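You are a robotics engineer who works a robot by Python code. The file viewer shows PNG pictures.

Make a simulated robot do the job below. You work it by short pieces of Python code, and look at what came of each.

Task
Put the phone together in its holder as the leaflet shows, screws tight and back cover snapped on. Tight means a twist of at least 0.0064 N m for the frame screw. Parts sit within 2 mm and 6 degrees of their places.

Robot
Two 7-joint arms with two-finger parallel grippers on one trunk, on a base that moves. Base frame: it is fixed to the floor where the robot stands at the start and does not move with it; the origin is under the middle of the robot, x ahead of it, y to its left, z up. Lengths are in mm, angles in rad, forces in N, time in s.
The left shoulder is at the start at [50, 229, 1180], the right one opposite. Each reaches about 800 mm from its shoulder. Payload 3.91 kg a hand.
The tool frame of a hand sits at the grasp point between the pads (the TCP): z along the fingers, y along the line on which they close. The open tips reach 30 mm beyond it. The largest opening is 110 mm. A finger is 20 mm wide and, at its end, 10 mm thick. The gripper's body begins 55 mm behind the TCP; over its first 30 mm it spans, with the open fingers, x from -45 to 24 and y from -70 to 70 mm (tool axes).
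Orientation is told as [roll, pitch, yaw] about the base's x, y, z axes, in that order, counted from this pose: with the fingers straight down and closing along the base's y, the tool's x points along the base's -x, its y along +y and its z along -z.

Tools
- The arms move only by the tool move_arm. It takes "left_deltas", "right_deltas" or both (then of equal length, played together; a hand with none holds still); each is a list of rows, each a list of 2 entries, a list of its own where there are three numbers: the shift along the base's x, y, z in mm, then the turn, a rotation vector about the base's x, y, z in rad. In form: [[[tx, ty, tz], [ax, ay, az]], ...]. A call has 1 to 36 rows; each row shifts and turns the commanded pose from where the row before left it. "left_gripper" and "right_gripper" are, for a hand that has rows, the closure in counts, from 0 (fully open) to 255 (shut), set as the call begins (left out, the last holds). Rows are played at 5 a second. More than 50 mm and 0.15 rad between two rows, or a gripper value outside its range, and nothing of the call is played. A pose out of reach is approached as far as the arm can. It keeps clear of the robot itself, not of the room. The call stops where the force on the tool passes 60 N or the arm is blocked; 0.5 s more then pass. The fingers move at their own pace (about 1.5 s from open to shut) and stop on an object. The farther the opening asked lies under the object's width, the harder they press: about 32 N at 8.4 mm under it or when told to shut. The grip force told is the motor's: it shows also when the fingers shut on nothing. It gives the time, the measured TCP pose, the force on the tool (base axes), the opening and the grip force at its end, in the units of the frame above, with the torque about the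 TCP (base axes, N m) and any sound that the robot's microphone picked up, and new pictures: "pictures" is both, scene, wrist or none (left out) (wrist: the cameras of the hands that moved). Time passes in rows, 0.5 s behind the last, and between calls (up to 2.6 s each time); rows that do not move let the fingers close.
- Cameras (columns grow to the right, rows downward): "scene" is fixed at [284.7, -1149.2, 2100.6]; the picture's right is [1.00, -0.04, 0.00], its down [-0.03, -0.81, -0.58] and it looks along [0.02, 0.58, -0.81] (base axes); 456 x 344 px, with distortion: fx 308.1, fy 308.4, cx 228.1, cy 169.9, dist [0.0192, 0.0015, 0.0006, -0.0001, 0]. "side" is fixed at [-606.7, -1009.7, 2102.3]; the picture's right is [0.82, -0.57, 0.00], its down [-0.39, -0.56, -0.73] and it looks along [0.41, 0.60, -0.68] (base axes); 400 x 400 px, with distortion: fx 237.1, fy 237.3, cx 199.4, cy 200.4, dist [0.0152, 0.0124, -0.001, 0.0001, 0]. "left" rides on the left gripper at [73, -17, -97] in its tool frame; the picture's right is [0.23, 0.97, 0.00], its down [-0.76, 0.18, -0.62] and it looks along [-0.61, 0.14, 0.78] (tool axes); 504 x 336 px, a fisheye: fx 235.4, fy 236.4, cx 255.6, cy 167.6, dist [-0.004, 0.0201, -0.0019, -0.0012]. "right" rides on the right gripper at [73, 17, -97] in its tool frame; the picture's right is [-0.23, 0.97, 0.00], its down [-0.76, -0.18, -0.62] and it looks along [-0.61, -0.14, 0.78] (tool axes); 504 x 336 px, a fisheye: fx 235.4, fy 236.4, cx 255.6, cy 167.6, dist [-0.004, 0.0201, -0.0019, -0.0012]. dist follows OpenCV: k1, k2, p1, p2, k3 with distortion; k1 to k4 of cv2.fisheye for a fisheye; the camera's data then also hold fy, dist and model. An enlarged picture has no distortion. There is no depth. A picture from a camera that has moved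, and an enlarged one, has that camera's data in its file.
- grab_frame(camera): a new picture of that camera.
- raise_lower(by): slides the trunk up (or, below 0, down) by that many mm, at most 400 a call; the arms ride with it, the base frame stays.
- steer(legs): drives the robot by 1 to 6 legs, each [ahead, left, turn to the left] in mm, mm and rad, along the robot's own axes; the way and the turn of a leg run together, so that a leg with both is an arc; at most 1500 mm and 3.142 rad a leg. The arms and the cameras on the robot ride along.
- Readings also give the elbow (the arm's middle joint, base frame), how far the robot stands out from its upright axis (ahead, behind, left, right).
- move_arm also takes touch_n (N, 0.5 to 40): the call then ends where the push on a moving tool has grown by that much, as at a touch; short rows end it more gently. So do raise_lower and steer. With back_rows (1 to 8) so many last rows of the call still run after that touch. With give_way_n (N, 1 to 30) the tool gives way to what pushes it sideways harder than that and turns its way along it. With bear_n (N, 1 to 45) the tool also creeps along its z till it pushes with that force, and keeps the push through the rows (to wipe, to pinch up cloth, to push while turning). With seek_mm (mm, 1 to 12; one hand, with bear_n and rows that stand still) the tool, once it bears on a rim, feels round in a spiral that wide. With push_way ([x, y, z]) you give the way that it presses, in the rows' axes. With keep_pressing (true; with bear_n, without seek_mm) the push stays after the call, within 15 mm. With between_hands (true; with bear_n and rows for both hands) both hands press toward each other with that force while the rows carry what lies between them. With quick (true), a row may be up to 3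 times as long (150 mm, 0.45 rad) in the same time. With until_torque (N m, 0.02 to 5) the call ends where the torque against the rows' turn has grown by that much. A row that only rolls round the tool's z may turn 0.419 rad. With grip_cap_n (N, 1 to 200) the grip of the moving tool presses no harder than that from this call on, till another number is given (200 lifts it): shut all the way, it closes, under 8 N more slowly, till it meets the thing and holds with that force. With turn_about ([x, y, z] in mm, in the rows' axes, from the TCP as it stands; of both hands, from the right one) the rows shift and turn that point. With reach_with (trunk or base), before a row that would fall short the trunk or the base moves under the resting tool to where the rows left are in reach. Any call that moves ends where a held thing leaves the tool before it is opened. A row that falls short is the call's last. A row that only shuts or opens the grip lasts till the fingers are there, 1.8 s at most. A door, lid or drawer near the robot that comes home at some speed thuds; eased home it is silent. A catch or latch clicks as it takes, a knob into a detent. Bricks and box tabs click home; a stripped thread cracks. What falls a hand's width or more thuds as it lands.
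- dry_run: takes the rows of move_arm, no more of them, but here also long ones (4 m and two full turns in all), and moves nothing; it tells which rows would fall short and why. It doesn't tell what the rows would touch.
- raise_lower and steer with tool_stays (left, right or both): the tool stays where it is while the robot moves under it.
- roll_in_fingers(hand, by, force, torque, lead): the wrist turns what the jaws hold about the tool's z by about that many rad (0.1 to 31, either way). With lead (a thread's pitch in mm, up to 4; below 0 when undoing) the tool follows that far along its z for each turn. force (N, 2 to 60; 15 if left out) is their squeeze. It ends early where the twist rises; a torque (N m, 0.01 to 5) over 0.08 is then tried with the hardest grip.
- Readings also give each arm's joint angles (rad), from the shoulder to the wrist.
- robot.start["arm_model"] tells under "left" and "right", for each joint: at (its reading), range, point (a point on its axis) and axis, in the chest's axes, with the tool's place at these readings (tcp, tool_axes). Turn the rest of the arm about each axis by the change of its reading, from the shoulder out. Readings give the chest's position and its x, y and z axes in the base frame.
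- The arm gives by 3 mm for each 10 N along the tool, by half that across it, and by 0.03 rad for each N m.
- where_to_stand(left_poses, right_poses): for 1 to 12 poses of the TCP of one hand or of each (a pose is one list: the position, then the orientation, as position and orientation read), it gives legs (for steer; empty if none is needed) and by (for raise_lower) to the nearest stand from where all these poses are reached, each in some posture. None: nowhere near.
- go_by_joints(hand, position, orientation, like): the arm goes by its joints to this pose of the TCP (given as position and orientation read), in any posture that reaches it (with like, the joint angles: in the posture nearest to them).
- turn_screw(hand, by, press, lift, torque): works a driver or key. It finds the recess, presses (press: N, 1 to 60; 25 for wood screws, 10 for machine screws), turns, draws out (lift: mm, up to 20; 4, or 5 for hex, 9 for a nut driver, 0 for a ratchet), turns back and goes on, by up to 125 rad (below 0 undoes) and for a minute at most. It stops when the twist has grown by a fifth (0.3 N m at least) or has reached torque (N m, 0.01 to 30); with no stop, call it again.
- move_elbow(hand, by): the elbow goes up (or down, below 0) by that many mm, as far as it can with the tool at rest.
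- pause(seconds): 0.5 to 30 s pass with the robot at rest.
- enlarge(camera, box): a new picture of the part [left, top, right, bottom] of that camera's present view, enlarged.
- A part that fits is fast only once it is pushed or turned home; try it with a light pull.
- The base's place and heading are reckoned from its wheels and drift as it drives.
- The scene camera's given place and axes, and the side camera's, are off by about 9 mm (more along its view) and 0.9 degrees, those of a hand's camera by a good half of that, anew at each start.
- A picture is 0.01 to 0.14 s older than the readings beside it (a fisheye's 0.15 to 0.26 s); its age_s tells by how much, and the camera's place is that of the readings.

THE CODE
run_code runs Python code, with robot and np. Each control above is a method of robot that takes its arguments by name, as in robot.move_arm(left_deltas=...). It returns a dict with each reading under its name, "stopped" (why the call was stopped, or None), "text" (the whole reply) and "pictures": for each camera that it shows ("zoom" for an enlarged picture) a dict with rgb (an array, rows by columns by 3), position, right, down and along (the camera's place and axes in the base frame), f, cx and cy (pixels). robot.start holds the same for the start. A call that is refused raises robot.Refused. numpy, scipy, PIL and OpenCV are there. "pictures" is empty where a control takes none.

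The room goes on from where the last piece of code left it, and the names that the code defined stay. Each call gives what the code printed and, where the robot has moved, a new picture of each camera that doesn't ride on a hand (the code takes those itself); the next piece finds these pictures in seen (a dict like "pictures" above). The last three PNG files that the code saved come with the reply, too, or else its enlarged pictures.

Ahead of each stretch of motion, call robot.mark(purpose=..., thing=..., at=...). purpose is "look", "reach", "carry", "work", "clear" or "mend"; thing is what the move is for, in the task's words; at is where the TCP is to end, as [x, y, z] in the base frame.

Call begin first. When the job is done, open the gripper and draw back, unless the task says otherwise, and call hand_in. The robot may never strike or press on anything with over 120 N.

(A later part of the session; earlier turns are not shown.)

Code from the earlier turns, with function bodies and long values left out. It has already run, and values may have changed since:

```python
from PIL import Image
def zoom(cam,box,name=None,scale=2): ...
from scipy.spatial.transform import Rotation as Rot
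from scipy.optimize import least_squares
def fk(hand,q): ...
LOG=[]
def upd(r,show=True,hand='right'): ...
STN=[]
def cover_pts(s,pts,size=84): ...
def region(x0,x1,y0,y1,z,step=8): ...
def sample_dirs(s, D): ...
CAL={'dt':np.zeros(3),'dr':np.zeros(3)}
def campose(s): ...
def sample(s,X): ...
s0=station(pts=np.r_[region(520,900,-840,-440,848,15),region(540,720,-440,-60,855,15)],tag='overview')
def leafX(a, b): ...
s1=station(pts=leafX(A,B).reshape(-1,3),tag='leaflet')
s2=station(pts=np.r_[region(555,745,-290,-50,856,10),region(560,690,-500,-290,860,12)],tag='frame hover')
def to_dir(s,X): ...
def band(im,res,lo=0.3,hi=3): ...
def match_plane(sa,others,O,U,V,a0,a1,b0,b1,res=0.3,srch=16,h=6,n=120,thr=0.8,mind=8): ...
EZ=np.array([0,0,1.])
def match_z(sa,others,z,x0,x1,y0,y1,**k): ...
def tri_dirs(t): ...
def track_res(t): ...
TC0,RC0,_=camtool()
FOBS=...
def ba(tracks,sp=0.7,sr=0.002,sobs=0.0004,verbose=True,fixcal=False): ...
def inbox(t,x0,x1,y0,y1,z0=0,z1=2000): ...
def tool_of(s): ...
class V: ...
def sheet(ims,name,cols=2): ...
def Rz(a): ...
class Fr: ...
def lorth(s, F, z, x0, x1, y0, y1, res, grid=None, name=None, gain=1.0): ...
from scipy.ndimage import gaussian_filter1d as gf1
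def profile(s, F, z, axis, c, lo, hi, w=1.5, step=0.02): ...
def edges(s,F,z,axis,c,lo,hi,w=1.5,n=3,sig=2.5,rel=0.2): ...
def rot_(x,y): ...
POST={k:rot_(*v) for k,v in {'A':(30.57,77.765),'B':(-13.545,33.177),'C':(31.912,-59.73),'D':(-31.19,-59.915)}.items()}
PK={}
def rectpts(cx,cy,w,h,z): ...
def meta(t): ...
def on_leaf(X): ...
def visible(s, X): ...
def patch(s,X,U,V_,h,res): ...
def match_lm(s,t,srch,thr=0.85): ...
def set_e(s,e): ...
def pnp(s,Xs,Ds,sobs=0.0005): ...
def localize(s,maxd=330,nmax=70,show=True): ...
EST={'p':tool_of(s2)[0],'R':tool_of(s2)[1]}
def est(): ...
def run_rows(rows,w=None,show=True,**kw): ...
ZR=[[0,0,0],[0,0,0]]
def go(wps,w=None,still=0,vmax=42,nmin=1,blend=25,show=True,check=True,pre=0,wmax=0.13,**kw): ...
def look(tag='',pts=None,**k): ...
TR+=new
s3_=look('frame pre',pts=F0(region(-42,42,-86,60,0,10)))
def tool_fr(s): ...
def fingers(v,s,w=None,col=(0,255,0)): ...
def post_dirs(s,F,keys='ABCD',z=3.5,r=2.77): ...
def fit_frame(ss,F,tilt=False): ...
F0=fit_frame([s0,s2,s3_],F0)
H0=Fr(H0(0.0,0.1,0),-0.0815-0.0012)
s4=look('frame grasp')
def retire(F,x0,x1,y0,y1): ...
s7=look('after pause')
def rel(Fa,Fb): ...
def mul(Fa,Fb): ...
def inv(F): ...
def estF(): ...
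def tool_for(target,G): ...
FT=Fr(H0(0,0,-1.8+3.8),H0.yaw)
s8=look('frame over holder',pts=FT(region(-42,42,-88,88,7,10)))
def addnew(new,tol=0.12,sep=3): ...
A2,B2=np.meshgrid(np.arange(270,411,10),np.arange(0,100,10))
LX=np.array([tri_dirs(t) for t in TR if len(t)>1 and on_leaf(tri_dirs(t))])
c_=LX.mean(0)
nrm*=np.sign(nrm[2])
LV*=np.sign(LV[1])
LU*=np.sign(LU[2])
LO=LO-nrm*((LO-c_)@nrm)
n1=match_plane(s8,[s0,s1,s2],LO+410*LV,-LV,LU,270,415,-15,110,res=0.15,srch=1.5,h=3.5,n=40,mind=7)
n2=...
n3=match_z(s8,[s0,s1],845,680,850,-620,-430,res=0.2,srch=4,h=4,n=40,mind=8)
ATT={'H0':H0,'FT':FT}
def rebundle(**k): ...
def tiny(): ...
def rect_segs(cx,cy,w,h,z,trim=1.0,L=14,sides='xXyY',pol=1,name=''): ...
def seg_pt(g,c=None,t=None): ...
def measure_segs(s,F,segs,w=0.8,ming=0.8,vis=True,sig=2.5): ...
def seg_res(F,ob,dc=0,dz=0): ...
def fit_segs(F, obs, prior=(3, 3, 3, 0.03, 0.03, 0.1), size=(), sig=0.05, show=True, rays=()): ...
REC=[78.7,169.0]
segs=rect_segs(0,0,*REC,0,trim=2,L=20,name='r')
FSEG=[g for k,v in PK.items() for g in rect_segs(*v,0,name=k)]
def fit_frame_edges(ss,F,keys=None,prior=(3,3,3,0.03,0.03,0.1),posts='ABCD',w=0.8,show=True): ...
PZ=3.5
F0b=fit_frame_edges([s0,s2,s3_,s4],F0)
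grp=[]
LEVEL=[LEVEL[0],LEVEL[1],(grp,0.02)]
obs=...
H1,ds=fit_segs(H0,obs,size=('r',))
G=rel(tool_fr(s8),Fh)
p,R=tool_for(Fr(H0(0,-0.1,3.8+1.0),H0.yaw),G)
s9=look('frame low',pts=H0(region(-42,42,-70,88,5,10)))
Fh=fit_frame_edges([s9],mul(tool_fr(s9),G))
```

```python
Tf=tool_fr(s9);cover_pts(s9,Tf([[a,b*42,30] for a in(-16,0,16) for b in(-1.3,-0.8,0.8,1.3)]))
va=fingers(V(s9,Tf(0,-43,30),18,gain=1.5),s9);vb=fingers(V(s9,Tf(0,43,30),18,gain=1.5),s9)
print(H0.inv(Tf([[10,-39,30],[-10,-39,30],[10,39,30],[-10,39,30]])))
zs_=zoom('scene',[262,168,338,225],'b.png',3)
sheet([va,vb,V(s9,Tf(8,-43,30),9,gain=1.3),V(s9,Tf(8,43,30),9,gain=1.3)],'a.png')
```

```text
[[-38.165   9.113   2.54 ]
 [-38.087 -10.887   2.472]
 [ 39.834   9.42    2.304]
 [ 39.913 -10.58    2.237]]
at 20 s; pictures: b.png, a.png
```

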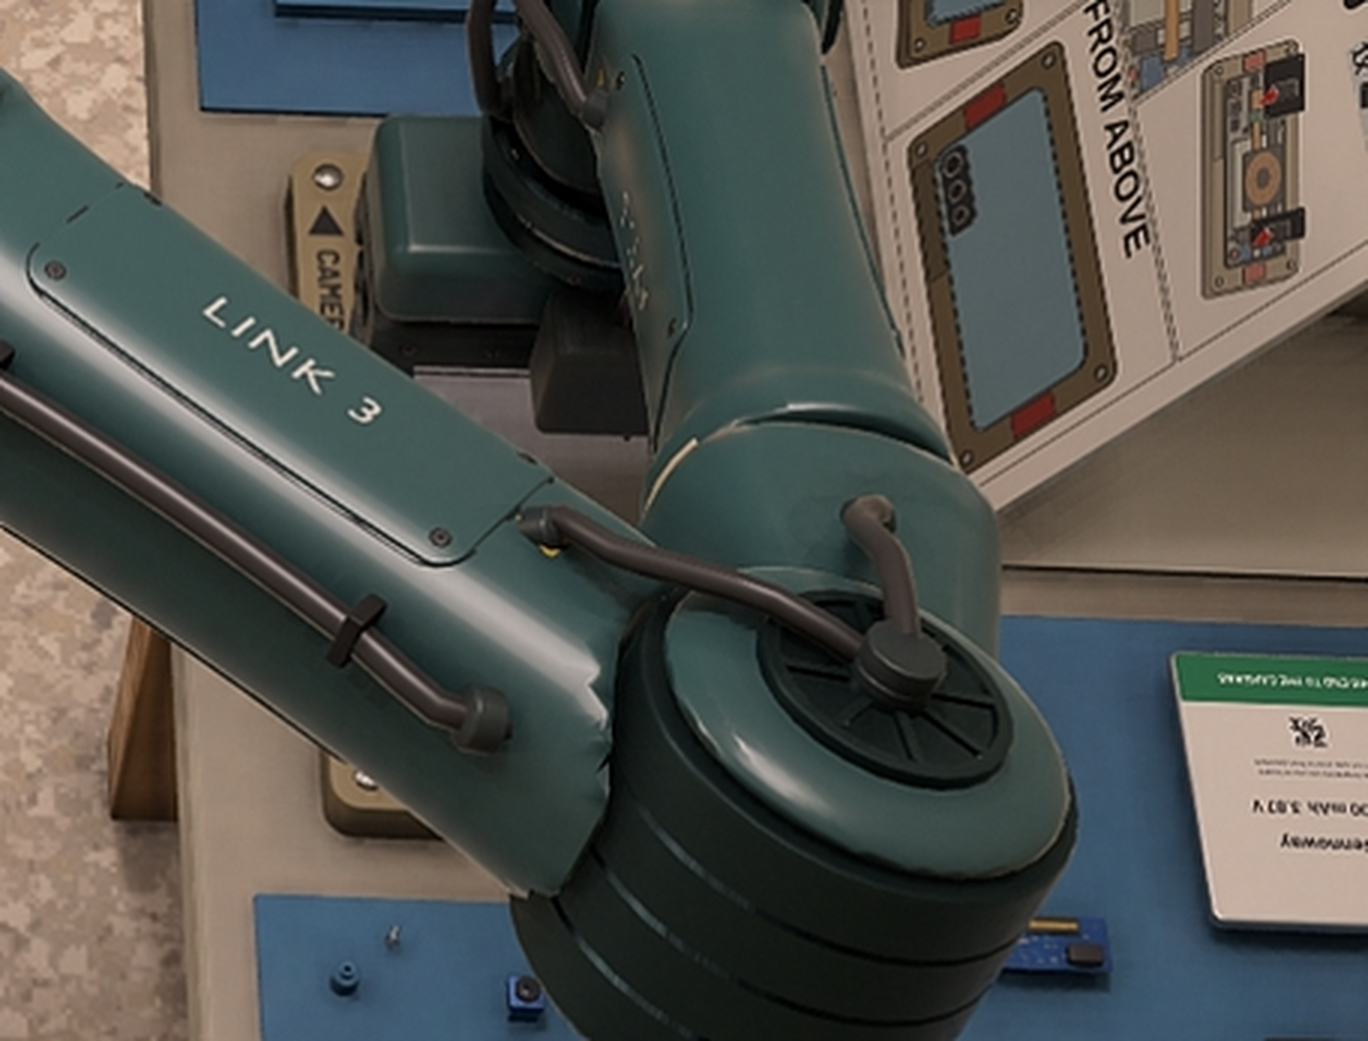

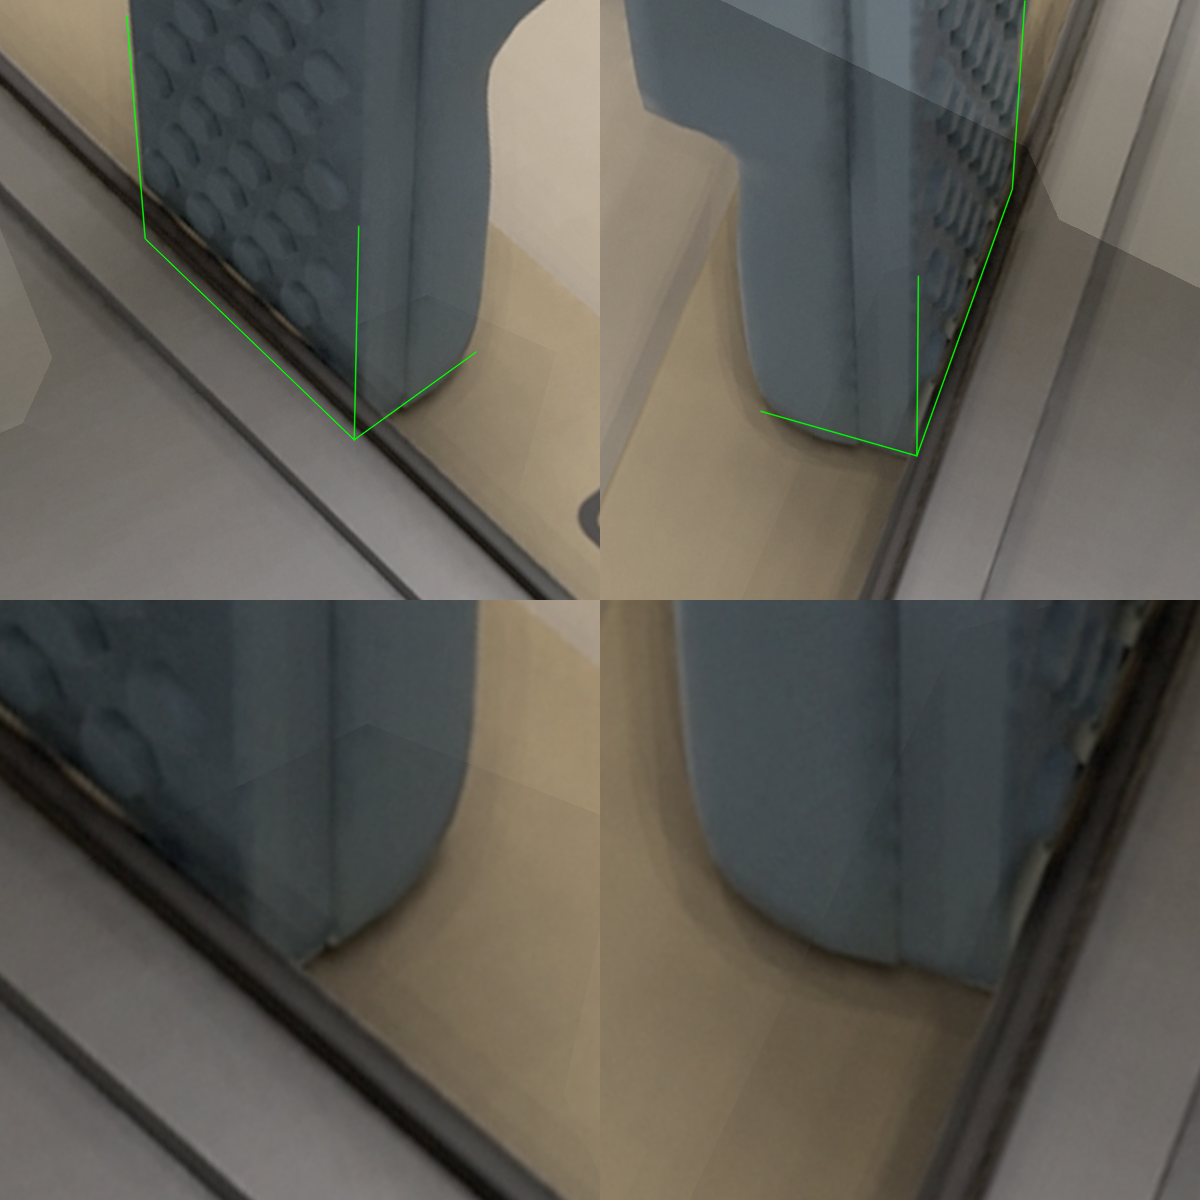

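```python
def camtool_now(): return TC0+RC0@CAL['dt'],RC0@Rot.from_rotvec(CAL['dr']).as_matrix()
def padimg(s,sg,y,res=0.06):
    tc,rc=camtool_now();xs=np.arange(-13,13,res);zs=np.arange(-5,33,res);X,Z=np.meshgrid(xs,zs)
    P=np.stack([X,np.full_like(X,sg*y),Z],-1);im,m=sample_dirs(s,(P-tc)@rc);return im
ims=[]
for sg in(-1,1):
    ref=padimg(s2,sg,55.5);row=[ref]
    for s in(s3_,s9):
        best=[]
        for dy in np.arange(-1.0,1.01,0.05):
            b=padimg(s,sg,s['w']/2+0.5+dy);A_=band(ref,0.06,0.12,1.0)[170:480,90:345];B_=band(b,0.06,0.12,1.0)[170:480,90:345]
            best.append((np.corrcoef(A_.ravel(),B_.ravel())[0,1],dy))
        c=np.array(best);i=c[:,0].argmax();o=0.05*0.5*(c[i-1,0]-c[i+1,0])/(c[i-1,0]-2*c[i,0]+c[i+1,0]) if 0<i<len(c)-1 else 0
        print(sg,s['w'],'corr %.2f dy %.3f'%(c[i,0],c[i,1]+o));row.append(padimg(s,sg,s['w']/2+0.5+c[i,1]))
    ims+=row
sheet([np.clip(i*2.2,0,255).astype(np.uint8) for i in ims],'a.png',3)
```

```text
-1 90.0 corr 0.93 dy 0.066
-1 76.9 corr 0.76 dy 0.089
1 90.0 corr 0.78 dy -0.127
1 76.9 corr 0.59 dy -0.356
at 20 s; pictures: a.png
```

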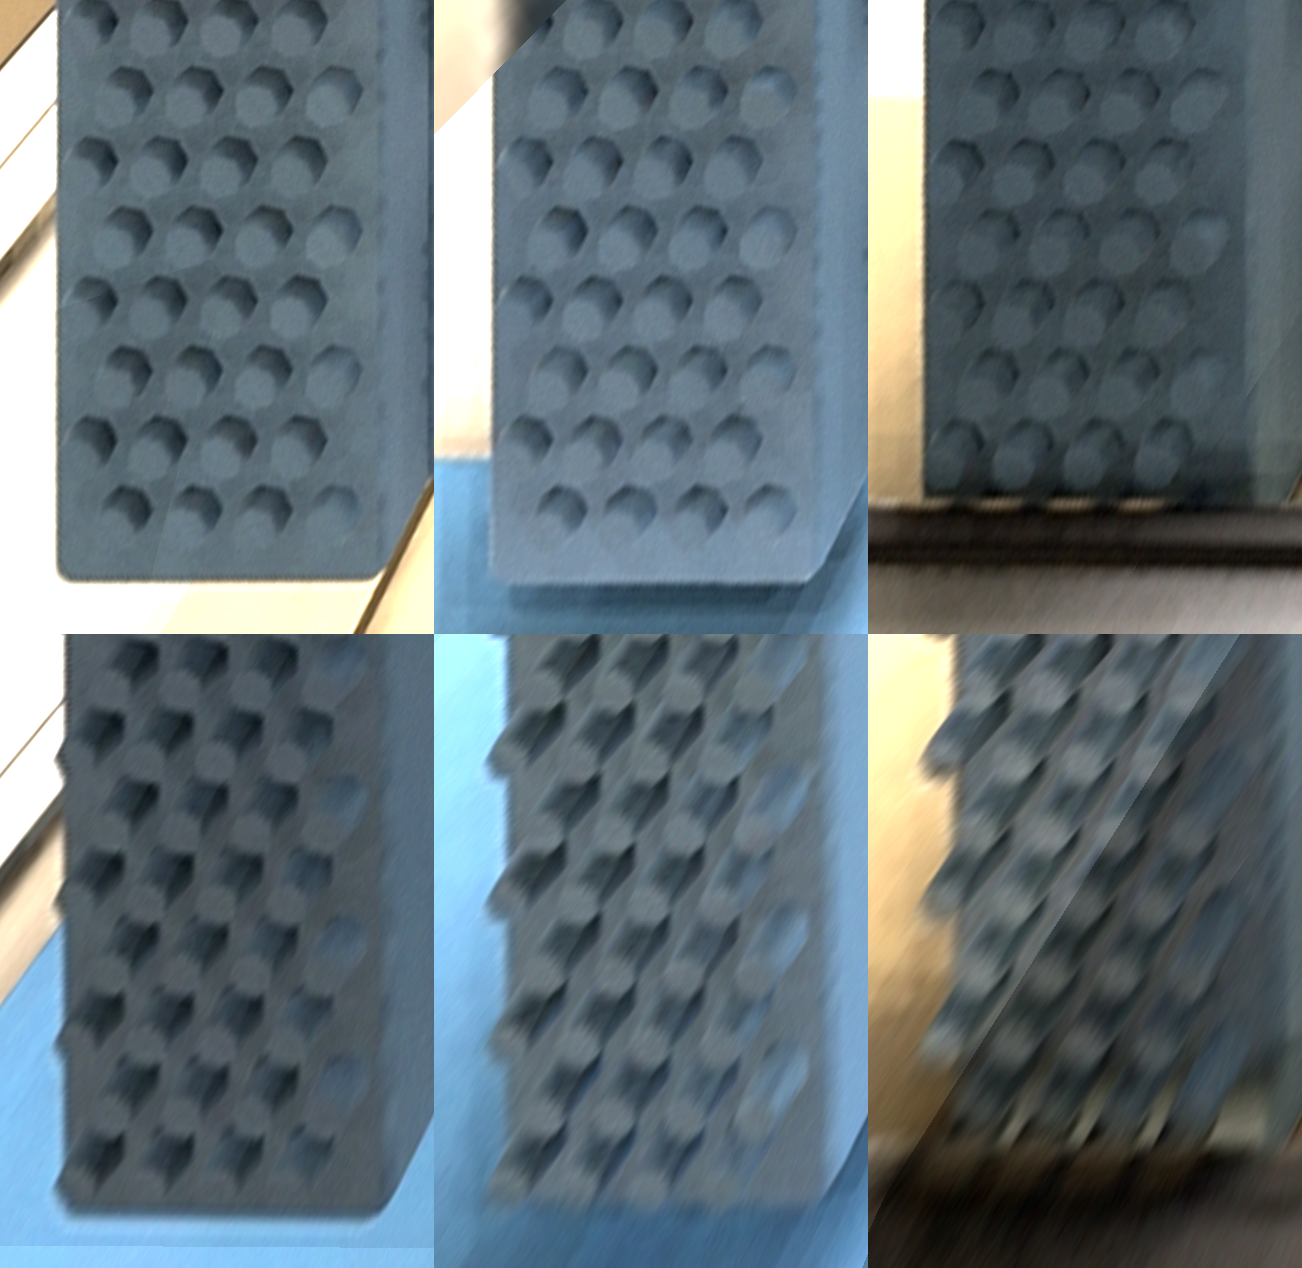

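```python
def step(d,rv=(0,0,0),still=2,n=1,w=None,**kw):
    d=np.array(d,float);rv=np.array(rv,float)
    return run_rows([[(d/n).tolist(),(rv/n).tolist()]]*n+[ZR]*still,w,**kw)
step([0,0,1.3],still=3)
s10=look('frame eased',pts=H0(region(-42,42,-70,88,5,10)))
Fh=fit_frame_edges([s10],mul(tool_fr(s10),G));print(rel(H0,Fh),rel(tool_fr(s10),Fh).p)
print(H0.inv(tool_fr(s10)([[10,-39,30],[-10,-39,30],[10,39,30],[-10,39,30]])));tiny()
```

```text
t 20.8 stop None | p [619.3, -383.2, 885.9] o [0.001, 0.002, -1.652] F [-0.1, -0.6, 0.7] M [0.0, 0.03, 0.02] w 76.9 g 12.0
    ["right joints allow a turn about the tool's z of: [3.142, -2.967]"]
st 10 lm 23/31 inl 23 med 0.23 e [ 2.38 -1.87 -0.99  1.89  3.39  0.68] sd [0.07 0.04 0.07 1.15 0.95 0.39] 
   tool [ 620.15 -384.57  884.8 ] [-0.002  0.004 -1.653]
   vs expected [-0.15  0.91 -1.26] [ 1.  -1.  -0.1]
  n 70 1 med res 0.025 out 0 sd [0.01 0.01 0.03] [0.5 1.1 0.2] dsize []
Fr([0.27 0.91 5.86], yaw 0.0041, up [0.001 0.002]) [ 0.736 -0.405 26.577]
[[-38.367  10.039   2.561]
 [-38.291  -9.961   2.472]
 [ 39.632  10.337   2.393]
 [ 39.708  -9.662   2.304]]
at 21 s; pictures: scene, side, t.png
```

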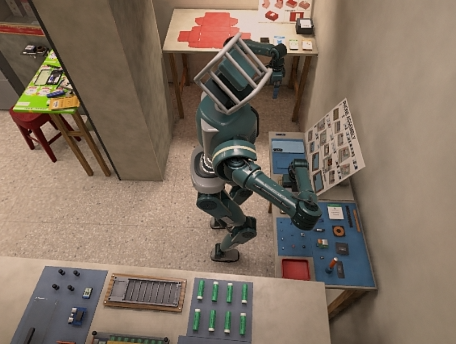

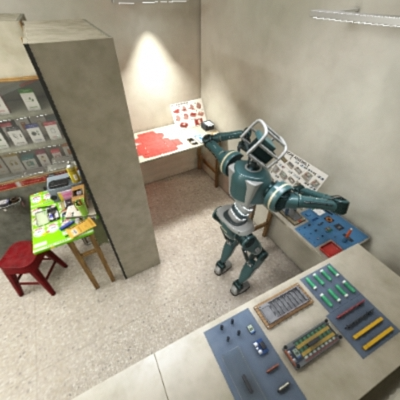

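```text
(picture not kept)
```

```python
KW=1.019
print('before',camtool_now()[0])
FOBS=[(d,sx*KW,sy,110*KW) for d,sx,sy,w in FOBS]
rebundle();print('after',camtool_now()[0])
obs=measure_segs(s0,H0,segs)+measure_segs(s2,H0,segs)+measure_segs(s3_,H0,segs)+measure_segs(s4,H0,segs)+measure_segs(s8,H0,[g for g in rect_segs(0,0,*REC,0,trim=1,L=8,name='r') if g['side']=='Y' and g['hi']<5])
H1,ds=fit_segs(H0,obs,size=('r',));print(H1);H0.p=H1.p.copy();H0.R=Rz(H1.yaw)
print(H0.inv(tool_fr(s10)([[10,-44,30],[-10,-44,30],[10,44,30],[-10,44,30]])))
Fh=fit_frame_edges([s10],Fr(H0(0.27,0.91,5.86),H0.yaw+0.004));G=rel(tool_fr(s10),Fh);print(rel(H0,Fh),G.p)
tiny()
```

```text
before [ 73.657  19.017 -99.697]
it 18 cal [ 2.988  0.994 -4.476 -1.44  -2.188 -5.722 -0.028 -0.204] 
 sd [0.281 0.248 0.621 1.447 1.627 0.989 0.081 0.229] res pct [0.198 0.649 1.692] finger 0.57
 st 0 overview [-4.08  2.9   1.22 -0.94  2.32  0.41] n 172
 st 1 leaflet [0.24 1.25 0.65 1.66 0.38 0.1 ] n 145
 st 2 frame hover [-0.62 -0.99  1.02  3.06 -9.63 -0.38] n 65
 st 3 frame pre [ 0.94  1.    0.27 -2.23 -0.17  1.33] n 40
 st 4 frame grasp [-0.67  0.93  0.43  0.52  0.78  1.75] n 30
 st 5 frame gripped [ 0.91 -0.25 -0.64 -0.25  0.92  2.9 ] n 23
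 st 6 same, no time [ 0.91 -0.24 -0.64 -0.34  0.86  2.9 ] n 23
 st 7 after pause [ 0.89 -0.27 -0.53 -0.33 -0.72  2.87] n 23
 st 8 frame over holder [-0.02 -0.52 -0.21  1.11  0.57  0.81] n 29
 st 9 frame low [ 0.72 -2.12 -0.77  1.72  2.38 -0.45] n 23
 st 10 frame eased [ 0.78 -1.71 -0.79  0.97  2.16  0.62] n 23
after [  74.515   19.48  -101.31 ]
  n 80 0 med res 0.017 out 0 sd [0.01 0.01 0.02] [0.2 0.7 0.2] dsize [-0.29 -0.81]
Fr([ 618.27 -383.4   854.44], yaw -0.0863, up [ 0.001 -0.   ])
[[-43.701   8.938   0.627]
 [-43.61  -11.061   0.554]
 [ 44.298   9.338   0.552]
 [ 44.389 -10.662   0.479]]
  n 68 1 med res 0.026 out 0 sd [0.01 0.01 0.03] [0.5 1.1 0.3] dsize []
Fr([0.22 0.76 5.59], yaw 0.0041, up [0.001 0.002]) [ 1.639 -0.124 24.964]
at 21 s; pictures: t.png
```

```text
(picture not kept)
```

```python
p,R=tool_for(Fr(H0(0,-0.1,5.85),H0.yaw),G)
go([(p,R)],still=3)
s11=look('frame aligned',pts=H0(region(-42,42,-70,88,5,10)))
Fh=fit_frame_edges([s11],mul(tool_fr(s11),G));print(rel(H0,Fh));tiny()
```

```text
t 21.7 stop None | p [619.4, -384.1, 887.8] o [0.0, 0.002, -1.662] F [-0.6, 0.2, -1.1] M [-0.05, -0.01, 0.0] w 76.9 g 11.9
    ["right joints allow a turn about the tool's z of: [3.142, -2.967]"]
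st 11 lm 22/30 inl 22 med 0.25 e [ 0.18  0.33 -0.05  1.94  3.34  1.21] sd [0.08 0.06 0.08 1.57 1.11 0.42] 
   tool [ 618.53 -385.55  885.72] [-0.002  0.003 -1.662]
   vs expected [ 0.3  -0.25  0.47] [-2.7  1.9 -5.8]
  n 63 1 med res 0.023 out 0 sd [0.02 0.01 0.03] [0.5 1.2 0.3] dsize []
Fr([ 0.28 -0.42  6.26], yaw -0.0057, up [0.003 0.004])
at 22 s; pictures: scene, side, t.png
```

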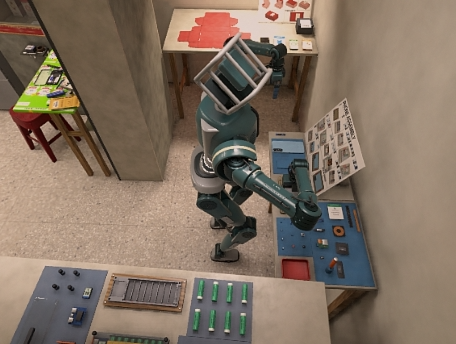

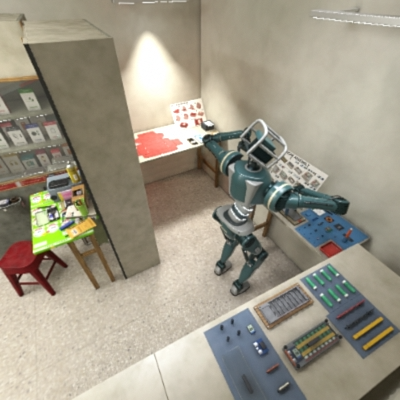

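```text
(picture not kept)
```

```python
G=rel(tool_fr(s11),Fh)
p,R=tool_for(Fr(H0(0,-0.1,6.0),H0.yaw),G)
go([(p,R)],still=3)
s12=look('frame aligned',pts=H0(region(-42,42,-70,88,5,10)))
Fh=fit_frame_edges([s12],mul(tool_fr(s12),G));print(rel(H0,Fh));tiny()
```

```text
t 22.6 stop None | p [617.7, -385.1, 886.3] o [0.006, 0.006, -1.657] F [0.5, -0.8, -1.4] M [0.01, -0.02, -0.01] w 76.9 g 12.2
    ["right joints allow a turn about the tool's z of: [3.142, -2.967]"]
st 12 lm 21/29 inl 21 med 0.19 e [ 0.69  0.   -0.94  2.21  3.19  1.38] sd [0.07 0.06 0.08 1.59 1.12 0.41] 
   tool [ 617.72 -385.63  885.35] [ 0.004  0.009 -1.657]
   vs expected [-0.49 -0.34 -0.09] [ 1.9 -3.1  0.1]
  n 64 1 med res 0.026 out 0 sd [0.02 0.01 0.03] [0.5 1.1 0.3] dsize []
Fr([-0.39 -0.44  5.9 ], yaw -0.0002, up [-0.004 -0.003])
at 23 s; pictures: scene, side, t.png
```

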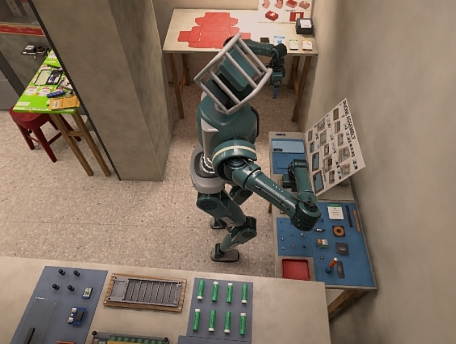

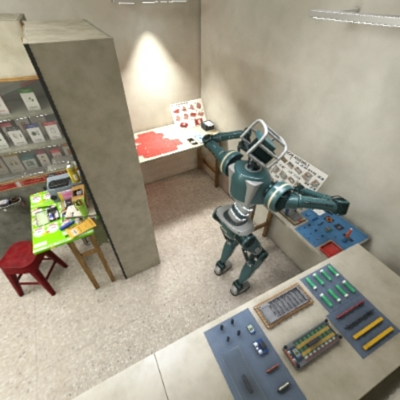

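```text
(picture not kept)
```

```python
for L in LOG[-6:]: print(L['time_s'],L['right_joint angles'],L['right_position'],L['right_orientation'],L['right_elbow'],L['chest position'])
upd(robot.pause(seconds=0.5))
s13=look('frame rest',pts=H0(region(-42,42,-70,88,5,10)))
Fh=fit_frame_edges([s13],mul(tool_fr(s13),G));print(rel(H0,Fh));tiny()
```

```text
15.7 [1.559, 0.192, -1.918, 1.836, -1.676, 1.237, -1.386] [645.9, -201.3, 878.8] [-0.001, 0.004, -0.084] [654.3, -485.2, 1166.8] [295.5, -218.1, 1177.9]
19.0 [1.592, 0.85, -1.993, 2.251, -1.827, 1.248, -0.038] [621.8, -387.8, 888.8] [0.001, 0.003, -1.655] [566.2, -666.8, 1176.5] [294.2, -218.3, 1180.7]
19.9 [1.585, 0.836, -1.991, 2.253, -1.833, 1.25, -0.024] [619.4, -383.7, 885.8] [0.002, -0.001, -1.65] [567.5, -664.0, 1177.4] [294.1, -218.4, 1180.7]
20.8 [1.583, 0.836, -1.991, 2.253, -1.833, 1.25, -0.021] [619.3, -383.2, 885.9] [0.001, 0.002, -1.652] [569.9, -664.0, 1174.5] [294.2, -218.2, 1180.7]
21.7 [1.585, 0.841, -1.99, 2.257, -1.833, 1.251, -0.016] [619.4, -384.1, 887.8] [0.0, 0.002, -1.662] [567.4, -664.2, 1176.8] [294.3, -218.3, 1180.7]
22.6 [1.583, 0.846, -1.991, 2.264, -1.843, 1.246, -0.016] [617.7, -385.1, 886.3] [0.006, 0.006, -1.657] [565.8, -664.9, 1173.9] [294.3, -218.3, 1180.7]
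t 23.1 stop None | p [617.6, -385.0, 886.3] o [0.006, 0.006, -1.657] F [-0.2, 0.1, -0.8] M [0.01, 0.03, 0.0] w 76.9 g 12.2
st 13 lm 21/29 inl 21 med 0.19 e [ 0.68 -0.03 -0.93  2.1   2.65  1.19] sd [0.07 0.06 0.08 1.59 1.11 0.41] 
   tool [ 617.73 -385.57  885.37] [ 0.004  0.009 -1.656]
   vs expected [0.   0.06 0.02] [-0.1 -0.4  0.2]
  n 64 1 med res 0.022 out 0 sd [0.02 0.01 0.03] [0.5 1.1 0.3] dsize []
Fr([-0.39 -0.38  5.92], yaw 0.0000, up [-0.004 -0.003])
at 23 s; pictures: scene, side, t.png
```

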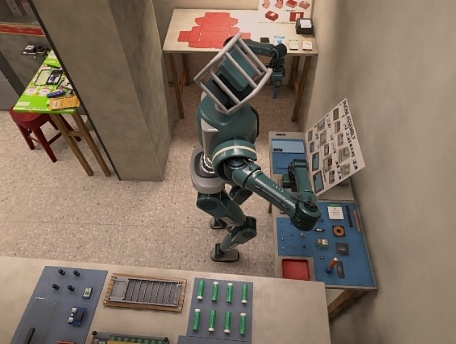

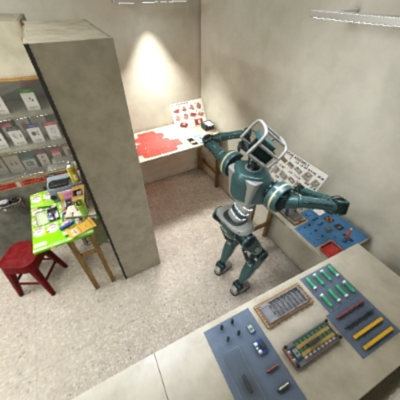

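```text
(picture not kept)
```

```python
step(H0.R@[0.36,0.27,0],still=3)
s14=look('frame aligned',pts=H0(region(-42,42,-70,88,5,10)))
Fh=fit_frame_edges([s14],mul(tool_fr(s14),G));print(rel(H0,Fh));tiny()
```

```text
t 24.0 stop None | p [617.6, -385.0, 886.3] o [0.006, 0.006, -1.657] F [0.3, 0.6, -1.0] M [-0.03, -0.01, -0.02] w 76.9 g 11.9
    ["right joints allow a turn about the tool's z of: [3.142, -2.967]"]
st 14 lm 21/29 inl 21 med 0.20 e [ 0.67 -0.01 -0.92  2.15  2.63  1.17] sd [0.07 0.06 0.08 1.58 1.11 0.41] 
   tool [ 617.72 -385.55  885.37] [ 0.004  0.009 -1.656]
   vs expected [-0.39 -0.21 -0.  ] [ 0.1 -0.1 -0.1]
  n 64 1 med res 0.022 out 0 sd [0.02 0.01 0.03] [0.5 1.1 0.3] dsize []
Fr([-0.39 -0.35  5.91], yaw -0.0000, up [-0.004 -0.003])
at 24 s; pictures: scene, side, t.png
```

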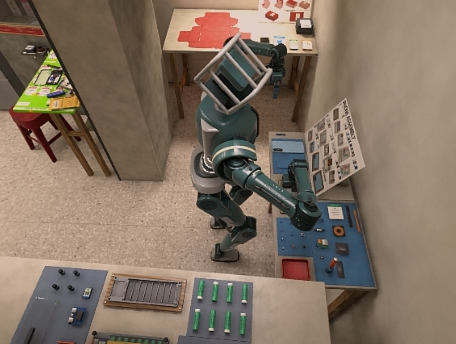

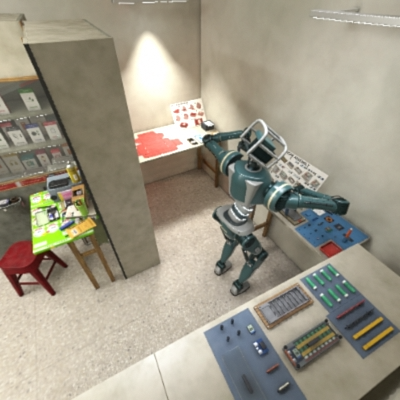

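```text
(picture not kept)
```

```python
def jac(q):
    p,R,_=fk('right',q);J=np.zeros((6,7))
    for i in range(7):
        d=np.array(q,float);d[i]+=1e-5;a,b,_=fk('right',d);J[:3,i]=(a-p)/1e-5;J[3:,i]=Rot.from_matrix(b@R.T).as_rotvec()/1e-5
    return J
J=jac(s11['q']);print(J.round(2));ns=np.linalg.svd(J/np.array([300,300,300,1,1,1])[:,None])[2][-1];print('null',ns)
def dpose(a,b):
    pa,Ra=tool_of(a);pb,Rb=tool_of(b);return np.r_[pb-pa,Rot.from_matrix(Rb@Ra.T).as_rotvec()]
for a,b,err in((s8,s10,[0.38,1.03,-0.26,-1.5,1,4]),(s10,s11,[0.3,-0.25,0.47,-2.7,1.9,-5.8]),(s11,s12,[-0.49,-0.34,-0.09,1.9,-3.1,0.1]),(s13,s14,[-0.39,-0.21,0,0,0,0])):
    act=dpose(a,b);cmd=act-np.array(err)*[1,1,1,1e-3,1e-3,1e-3];Ji=np.linalg.pinv(J)
    print('cmd',(cmd*[1,1,1,1e3,1e3,1e3]).round(2),'\n dq cmd',(Ji@cmd*1e3).round(1),'\n dq act',(Ji@act*1e3).round(1),'\n dq read',(np.array(b['q'])-a['q'])*1e3)
```

```text
[[ 293.96   60.48  218.49 -334.79 -179.23  -21.64   -0.02]
 [  -0.   -268.13  198.55  131.58   20.56 -188.76    0.05]
 [ 272.34    0.86  243.31   66.98   -0.27   -0.17   -0.  ]
 [  -0.      0.01    0.67    0.29    0.11   -0.99    0.  ]
 [  -1.     -0.     -0.75    0.27    0.94    0.11    0.  ]
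 [  -0.     -1.      0.01    0.92   -0.31   -0.     -1.  ]]
null [ 0.58  -0.172 -0.648  0.     0.153 -0.42   0.119]
cmd [-2.48  3.02 -1.89  2.31  0.09 -2.09] 
 dq cmd [-7.  -8.7 -1.   4.  -8.9 -2.9 17.3] 
 dq act [ -7.5 -14.4  -0.6   0.7  -7.3  -2.   15.4] 
 dq read [ -9. -14.   2.   2.  -6.   2.  17.]
cmd [-0.32 -0.9   0.25  2.3  -0.96 -4.08] 
 dq cmd [ 0.3  5.7 -0.2  3.1 -1.5 -1.6  1.6] 
 dq act [1.6 4.5 0.8 1.2 2.8 1.7 5.6] 
 dq read [2. 5. 1. 4. 0. 1. 5.]
cmd [-0.32  0.26 -0.27  3.28 -2.93  5.72] 
 dq cmd [-1.   1.9 -0.9  2.9 -5.2 -3.6 -3.3] 
 dq act [ -1.4   5.4  -1.9   7.  -10.7  -5.5  -1.4] 
 dq read [ -2.   5.  -1.   7. -10.  -5.   0.]
cmd [ 0.39  0.23 -0.    0.09 -0.08 -0.05] 
 dq cmd [-0.  -1.1  0.4 -1.4  0.7 -0.2 -0.4] 
 dq act [-0.  -0.   0.   0.1 -0.1 -0.1  0.2] 
 dq read [0. 0. 0. 0. 0. 0. 0.]
at 24 s; pictures: none, as the robot has not moved
```

```python
step(H0.R@[0.33,0.25,0],still=3)
s15=look('frame aligned',pts=H0(region(-42,42,-70,88,5,10)))
Fh=fit_frame_edges([s15],mul(tool_fr(s15),G));print(rel(H0,Fh));print((np.linalg.pinv(J)@dpose(s14,s15)*1e3).round(1),s15['q']);tiny()
```

```text
t 24.9 stop None | p [619.0, -383.9, 885.6] o [0.005, 0.007, -1.656] F [-0.9, -0.8, -0.3] M [-0.01, 0.08, 0.0] w 76.9 g 12.5
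    ["right joints allow a turn about the tool's z of: [3.142, -2.967]"]
st 15 lm 23/31 inl 23 med 0.21 e [-0.13  0.36 -1.43  1.8   3.   -0.06] sd [0.07 0.04 0.07 1.14 0.94 0.38] 
   tool [ 618.39 -384.67  885.26] [ 0.003  0.009 -1.656]
   vs expected [ 0.32  0.66 -0.11] [0.1 1.7 0.2]
  n 63 1 med res 0.027 out 0 sd [0.02 0.01 0.03] [0.5 1.2 0.3] dsize []
Fr([0.19 0.58 5.84], yaw 0.0001, up [-0.    -0.003])
[-0.5 -4.   1.3 -4.2  3.5 -0.1 -1.2] [1.581, 0.841, -1.99, 2.258, -1.84, 1.246, -0.017]
at 25 s; pictures: scene, side, t.png
```

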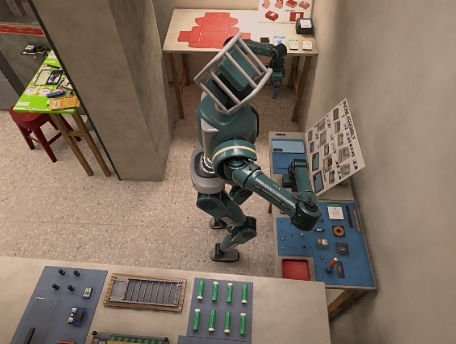

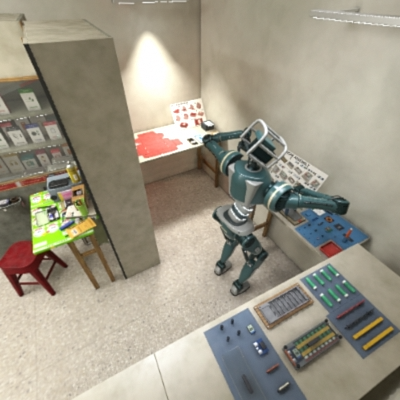

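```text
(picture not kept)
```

```python
step(H0.R@[-0.15,-0.62,0.25],still=3)
s16=look('frame aligned',pts=H0(region(-42,42,-70,88,5,10)))
Fh=fit_frame_edges([s16],mul(tool_fr(s16),G));print(rel(H0,Fh));print('cmd',(np.linalg.pinv(J)@np.r_[H0.R@[-0.15,-0.62,0.25],0,0,0]*1e3).round(1),'act',(np.linalg.pinv(J)@dpose(s15,s16)*1e3).round(1),s16['q']);tiny()
```

```text
t 25.8 stop None | p [619.2, -383.9, 886.1] o [0.008, 0.008, -1.655] F [0.5, -0.5, -0.6] M [0.01, 0.0, -0.02] w 76.9 g 11.8
    ["right joints allow a turn about the tool's z of: [3.142, -2.967]"]
st 16 lm 23/31 inl 23 med 0.18 e [ 0.29  0.26 -0.58  3.53  1.82  0.33] sd [0.07 0.04 0.07 1.14 0.95 0.38] 
   tool [ 618.41 -384.74  886.02] [ 0.004  0.009 -1.657]
   vs expected [0.22 0.54 0.51] [-0.1 -1.8 -0.5]
  n 63 1 med res 0.027 out 0 sd [0.02 0.01 0.03] [0.5 1.1 0.3] dsize []
Fr([0.26 0.53 6.59], yaw 0.0001, up [-0.003 -0.002])
cmd [ 0.8  2.6 -0.3  1.5  0.2  0.3 -1.3] act [ 1.7  0.9  0.7  2.2 -0.4  1.2  1.7] [1.583, 0.843, -1.988, 2.262, -1.841, 1.248, -0.016]
at 26 s; pictures: scene, side, t.png
```

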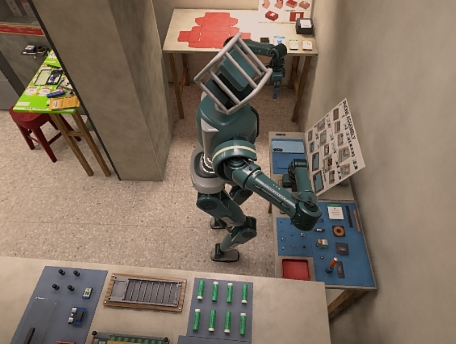

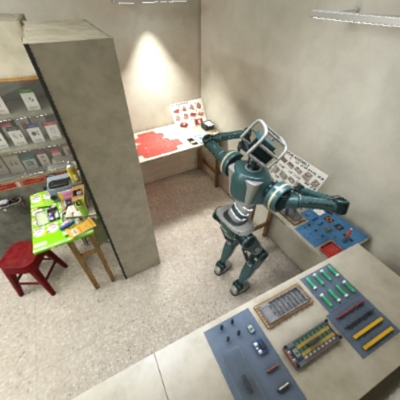

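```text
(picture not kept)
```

```python
step(H0.R@[-0.2,-0.5,-0.6],still=3)
s17=look('frame aligned',pts=H0(region(-42,42,-70,88,5,10)))
Fh=fit_frame_edges([s17],mul(tool_fr(s17),G));print(rel(H0,Fh));print('cmd',(np.linalg.pinv(J)@np.r_[H0.R@[-0.2,-0.5,-0.6],0,0,0]*1e3).round(1),'act',(np.linalg.pinv(J)@dpose(s16,s17)*1e3).round(1),s17['q']);tiny()
```

```text
t 26.7 stop None | p [617.3, -383.9, 887.2] o [0.005, 0.007, -1.656] F [0.3, -0.3, 0.6] M [0.0, 0.03, -0.03] w 76.9 g 11.7
    ["right joints allow a turn about the tool's z of: [3.142, -2.967]"]
st 17 lm 22/30 inl 22 med 0.20 e [ 0.03 -0.21  0.65  2.85  2.17 -0.11] sd [0.08 0.06 0.08 1.58 1.1  0.41] 
   tool [ 617.79 -385.49  885.28] [ 0.004  0.009 -1.657]
   vs expected [-0.38 -0.27 -0.14] [ 0.4  0.8 -0.6]
  n 64 1 med res 0.035 out 0 sd [0.02 0.01 0.03] [0.5 1.2 0.3] dsize []
Fr([-0.33 -0.25  5.87], yaw -0.0009, up [-0.003 -0.003])
cmd [-1.1  1.5 -1.4  0.4 -2.2 -1.  -0.5] act [-1.5  2.9 -1.8  1.3 -2.3 -1.4 -0.4] [1.581, 0.846, -1.99, 2.262, -1.843, 1.246, -0.017]
at 27 s; pictures: scene, side, t.png
```

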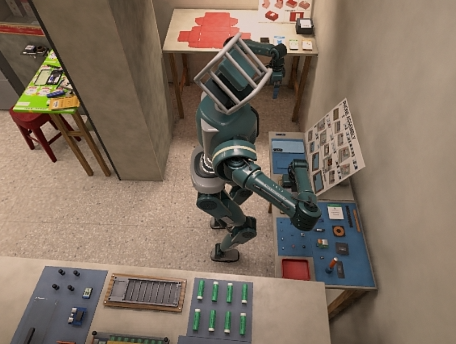

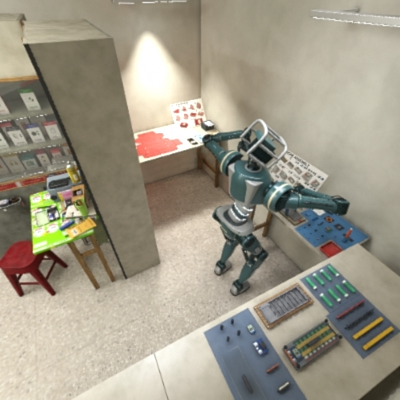

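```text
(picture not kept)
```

```python
robot.mark(purpose='clear',thing='frame',at=EST['p'].round(1).tolist())
run_rows([ZR,ZR],w=84)
s18=look('frame released',pts=H0(region(-42,42,-70,88,2,10)))
Fh=Fr(H0(0,-0.1,2.2),H0.yaw)
Fh=fit_frame_edges([s18],Fh,w=1.2);print(rel(H0,Fh))
lorth(s18,H0,2,-50,50,-75,95,0.125,10,'a.png');
```

```text
t 27.7 stop None | p [617.3, -383.9, 887.2] o [0.005, 0.007, -1.656] F [0.3, 0.1, 0.6] M [0.03, 0.01, 0.0] w 83.8 g 0.1
    ["right joints allow a turn about the tool's z of: [3.142, -2.967]"]
st 18 lm 23/30 inl 23 med 0.24 e [ 0.04 -0.26  0.62  2.46  1.79  0.17] sd [0.07 0.06 0.08 1.56 1.06 0.4 ] 
   tool [ 617.71 -385.46  885.27] [ 0.004  0.009 -1.657]
   vs expected [-0.08  0.02 -0.01] [-0.6 -0.2  0.6]
  n 68 3 med res 0.025 out 0 sd [0.01 0.01 0.03] [0.5 1.  0.2] dsize []
Fr([ 0.06 -0.16  0.86], yaw 0.0003, up [ 0.001 -0.001])
at 28 s; pictures: scene, side, a.png
```

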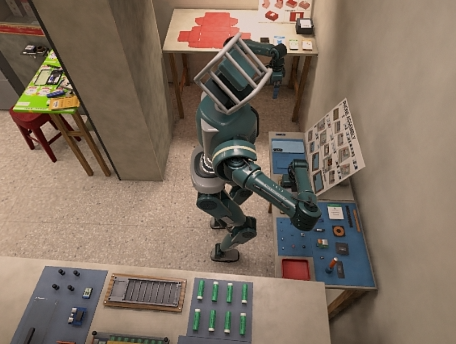

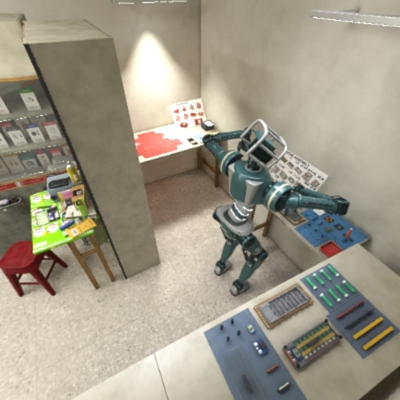

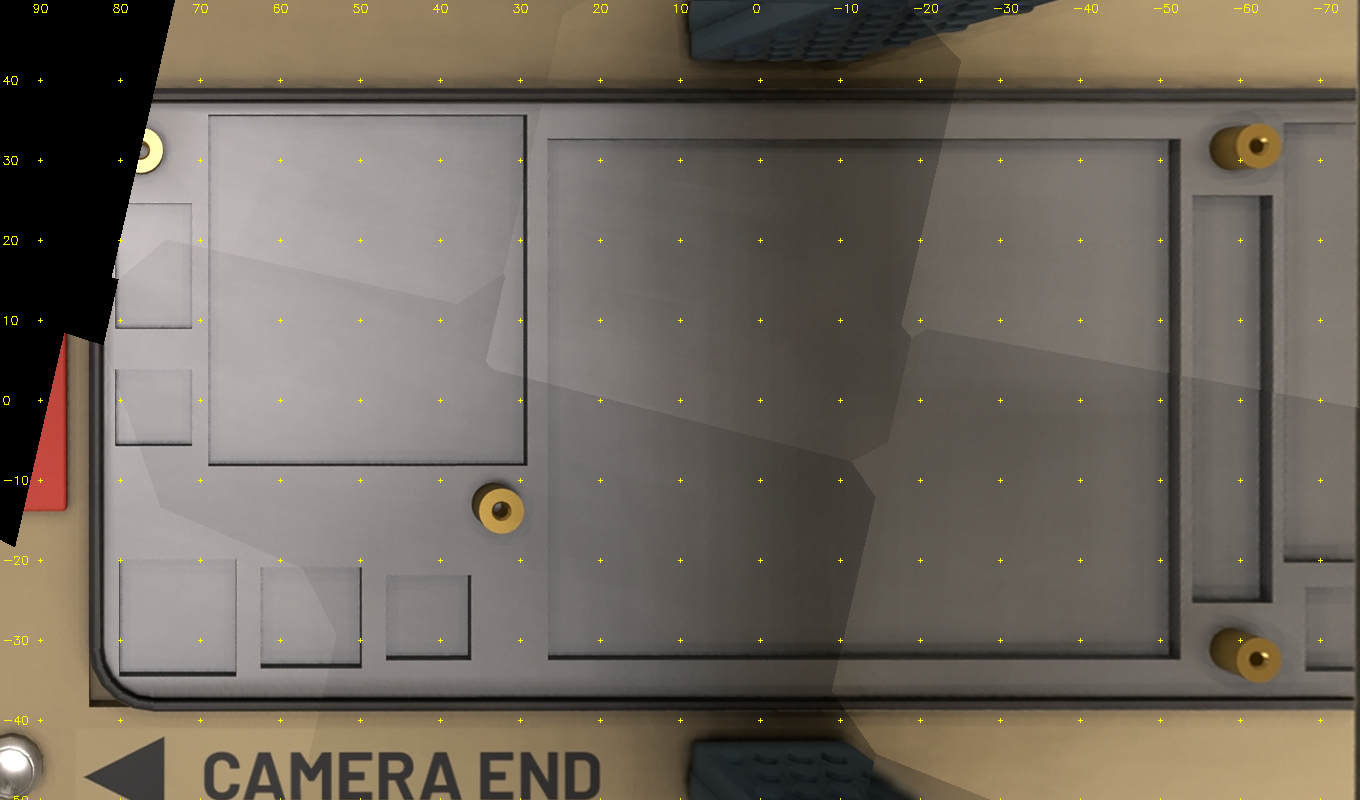

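```python
FR=Fr(Fh.p,Fh.yaw);ATT['FR']=FR
sheet([V(s0,[719,-525,849],32,gain=1.3),V(s1,[719,-525,849],32,gain=1.3),V(s0,[715,-637,849],32,gain=1.3),V(s1,[715,-637,849],32,gain=1.3)],'a.png')
for t in TR:
    if len(t)>1 and inbox(t,520,930,-850,-440,830,851) : print(tri_dirs(t).round(1),list(t)[:3],end='; ')
```

```text
[ 717.2 -619.9  850.5] [0, 1]; [ 795.  -667.9  850.2] [0, 1]; [ 867.5 -491.4  848.4] [0, 1]; [ 737.  -621.7  850.7] [0, 1]; [ 779.  -656.5  849.9] [0, 1]; [ 788.5 -661.1  850.1] [0, 1]; [ 805.3 -672.8  850.2] [0, 1]; [ 807.2 -661.   850. ] [0, 1]; [ 776.9 -668.5  850.3] [0, 1]; [ 728.6 -527.7  850.8] [2, 1]; [ 710.2 -449.6  848.1] [2, 1];
at 28 s; pictures: a.png
```

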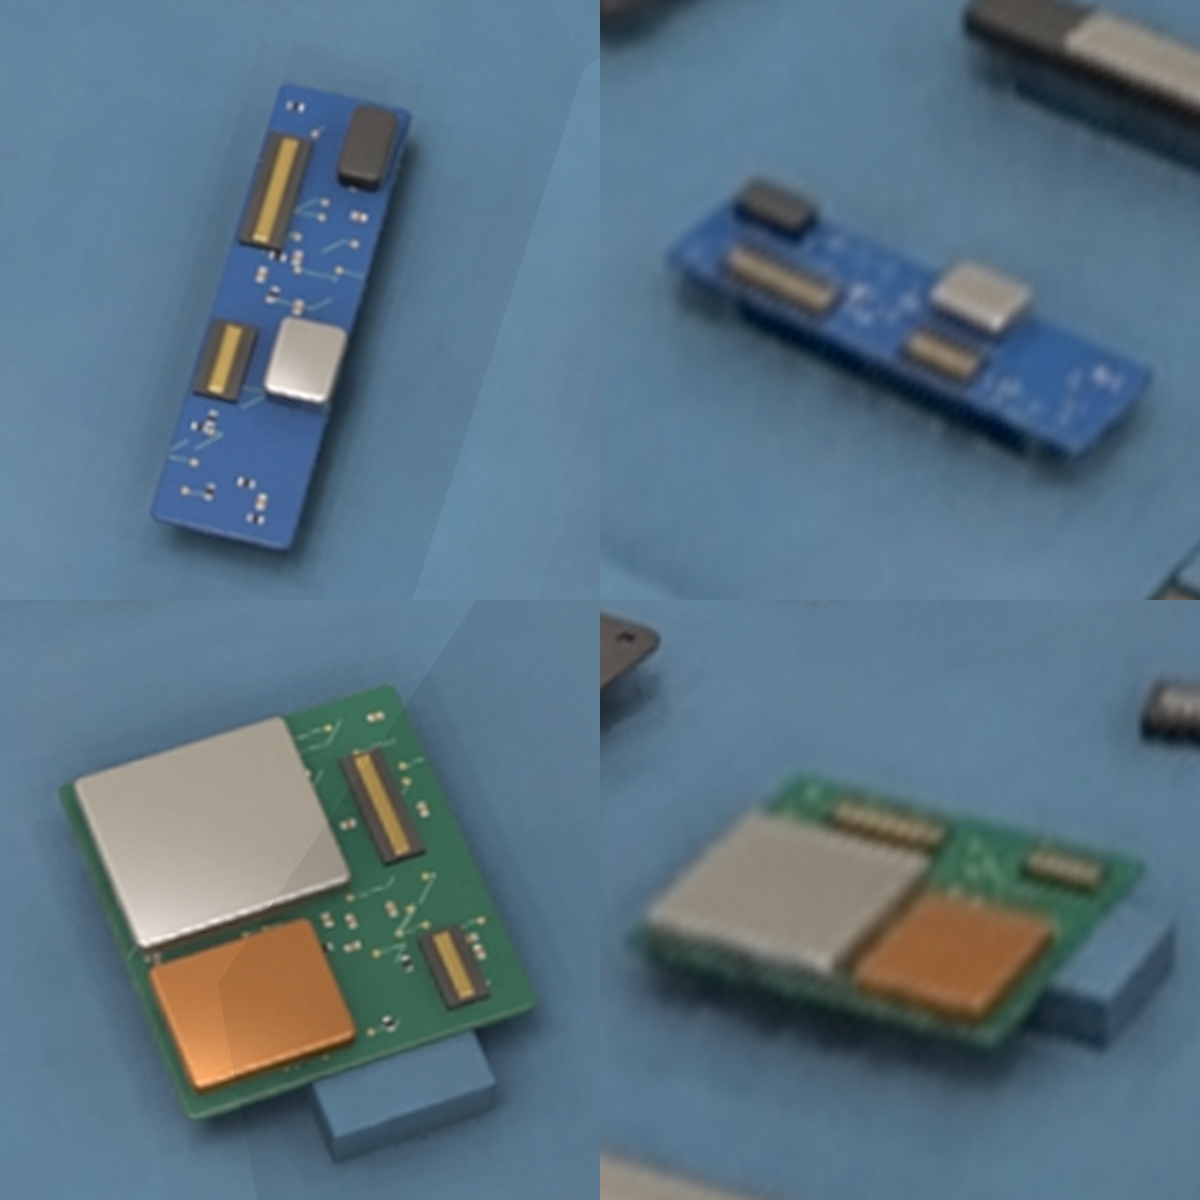

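```python
TB=Fr([FR.p[0],FR.p[1],850.0],FR.yaw);ATT['TB']=TB
lorth(s0,TB,0.5,-80,140,-400,-60,0.25,10,'a.png',gain=1.2)
lorth(s0,TB,0.5,135,300,-400,-40,0.25,10,'b.png',gain=1.2);print(TB)
```

```text
Fr([ 618.32 -383.57  850.  ], yaw -0.0860, up [ 0. -0.])
at 28 s; pictures: a.png, b.png
```

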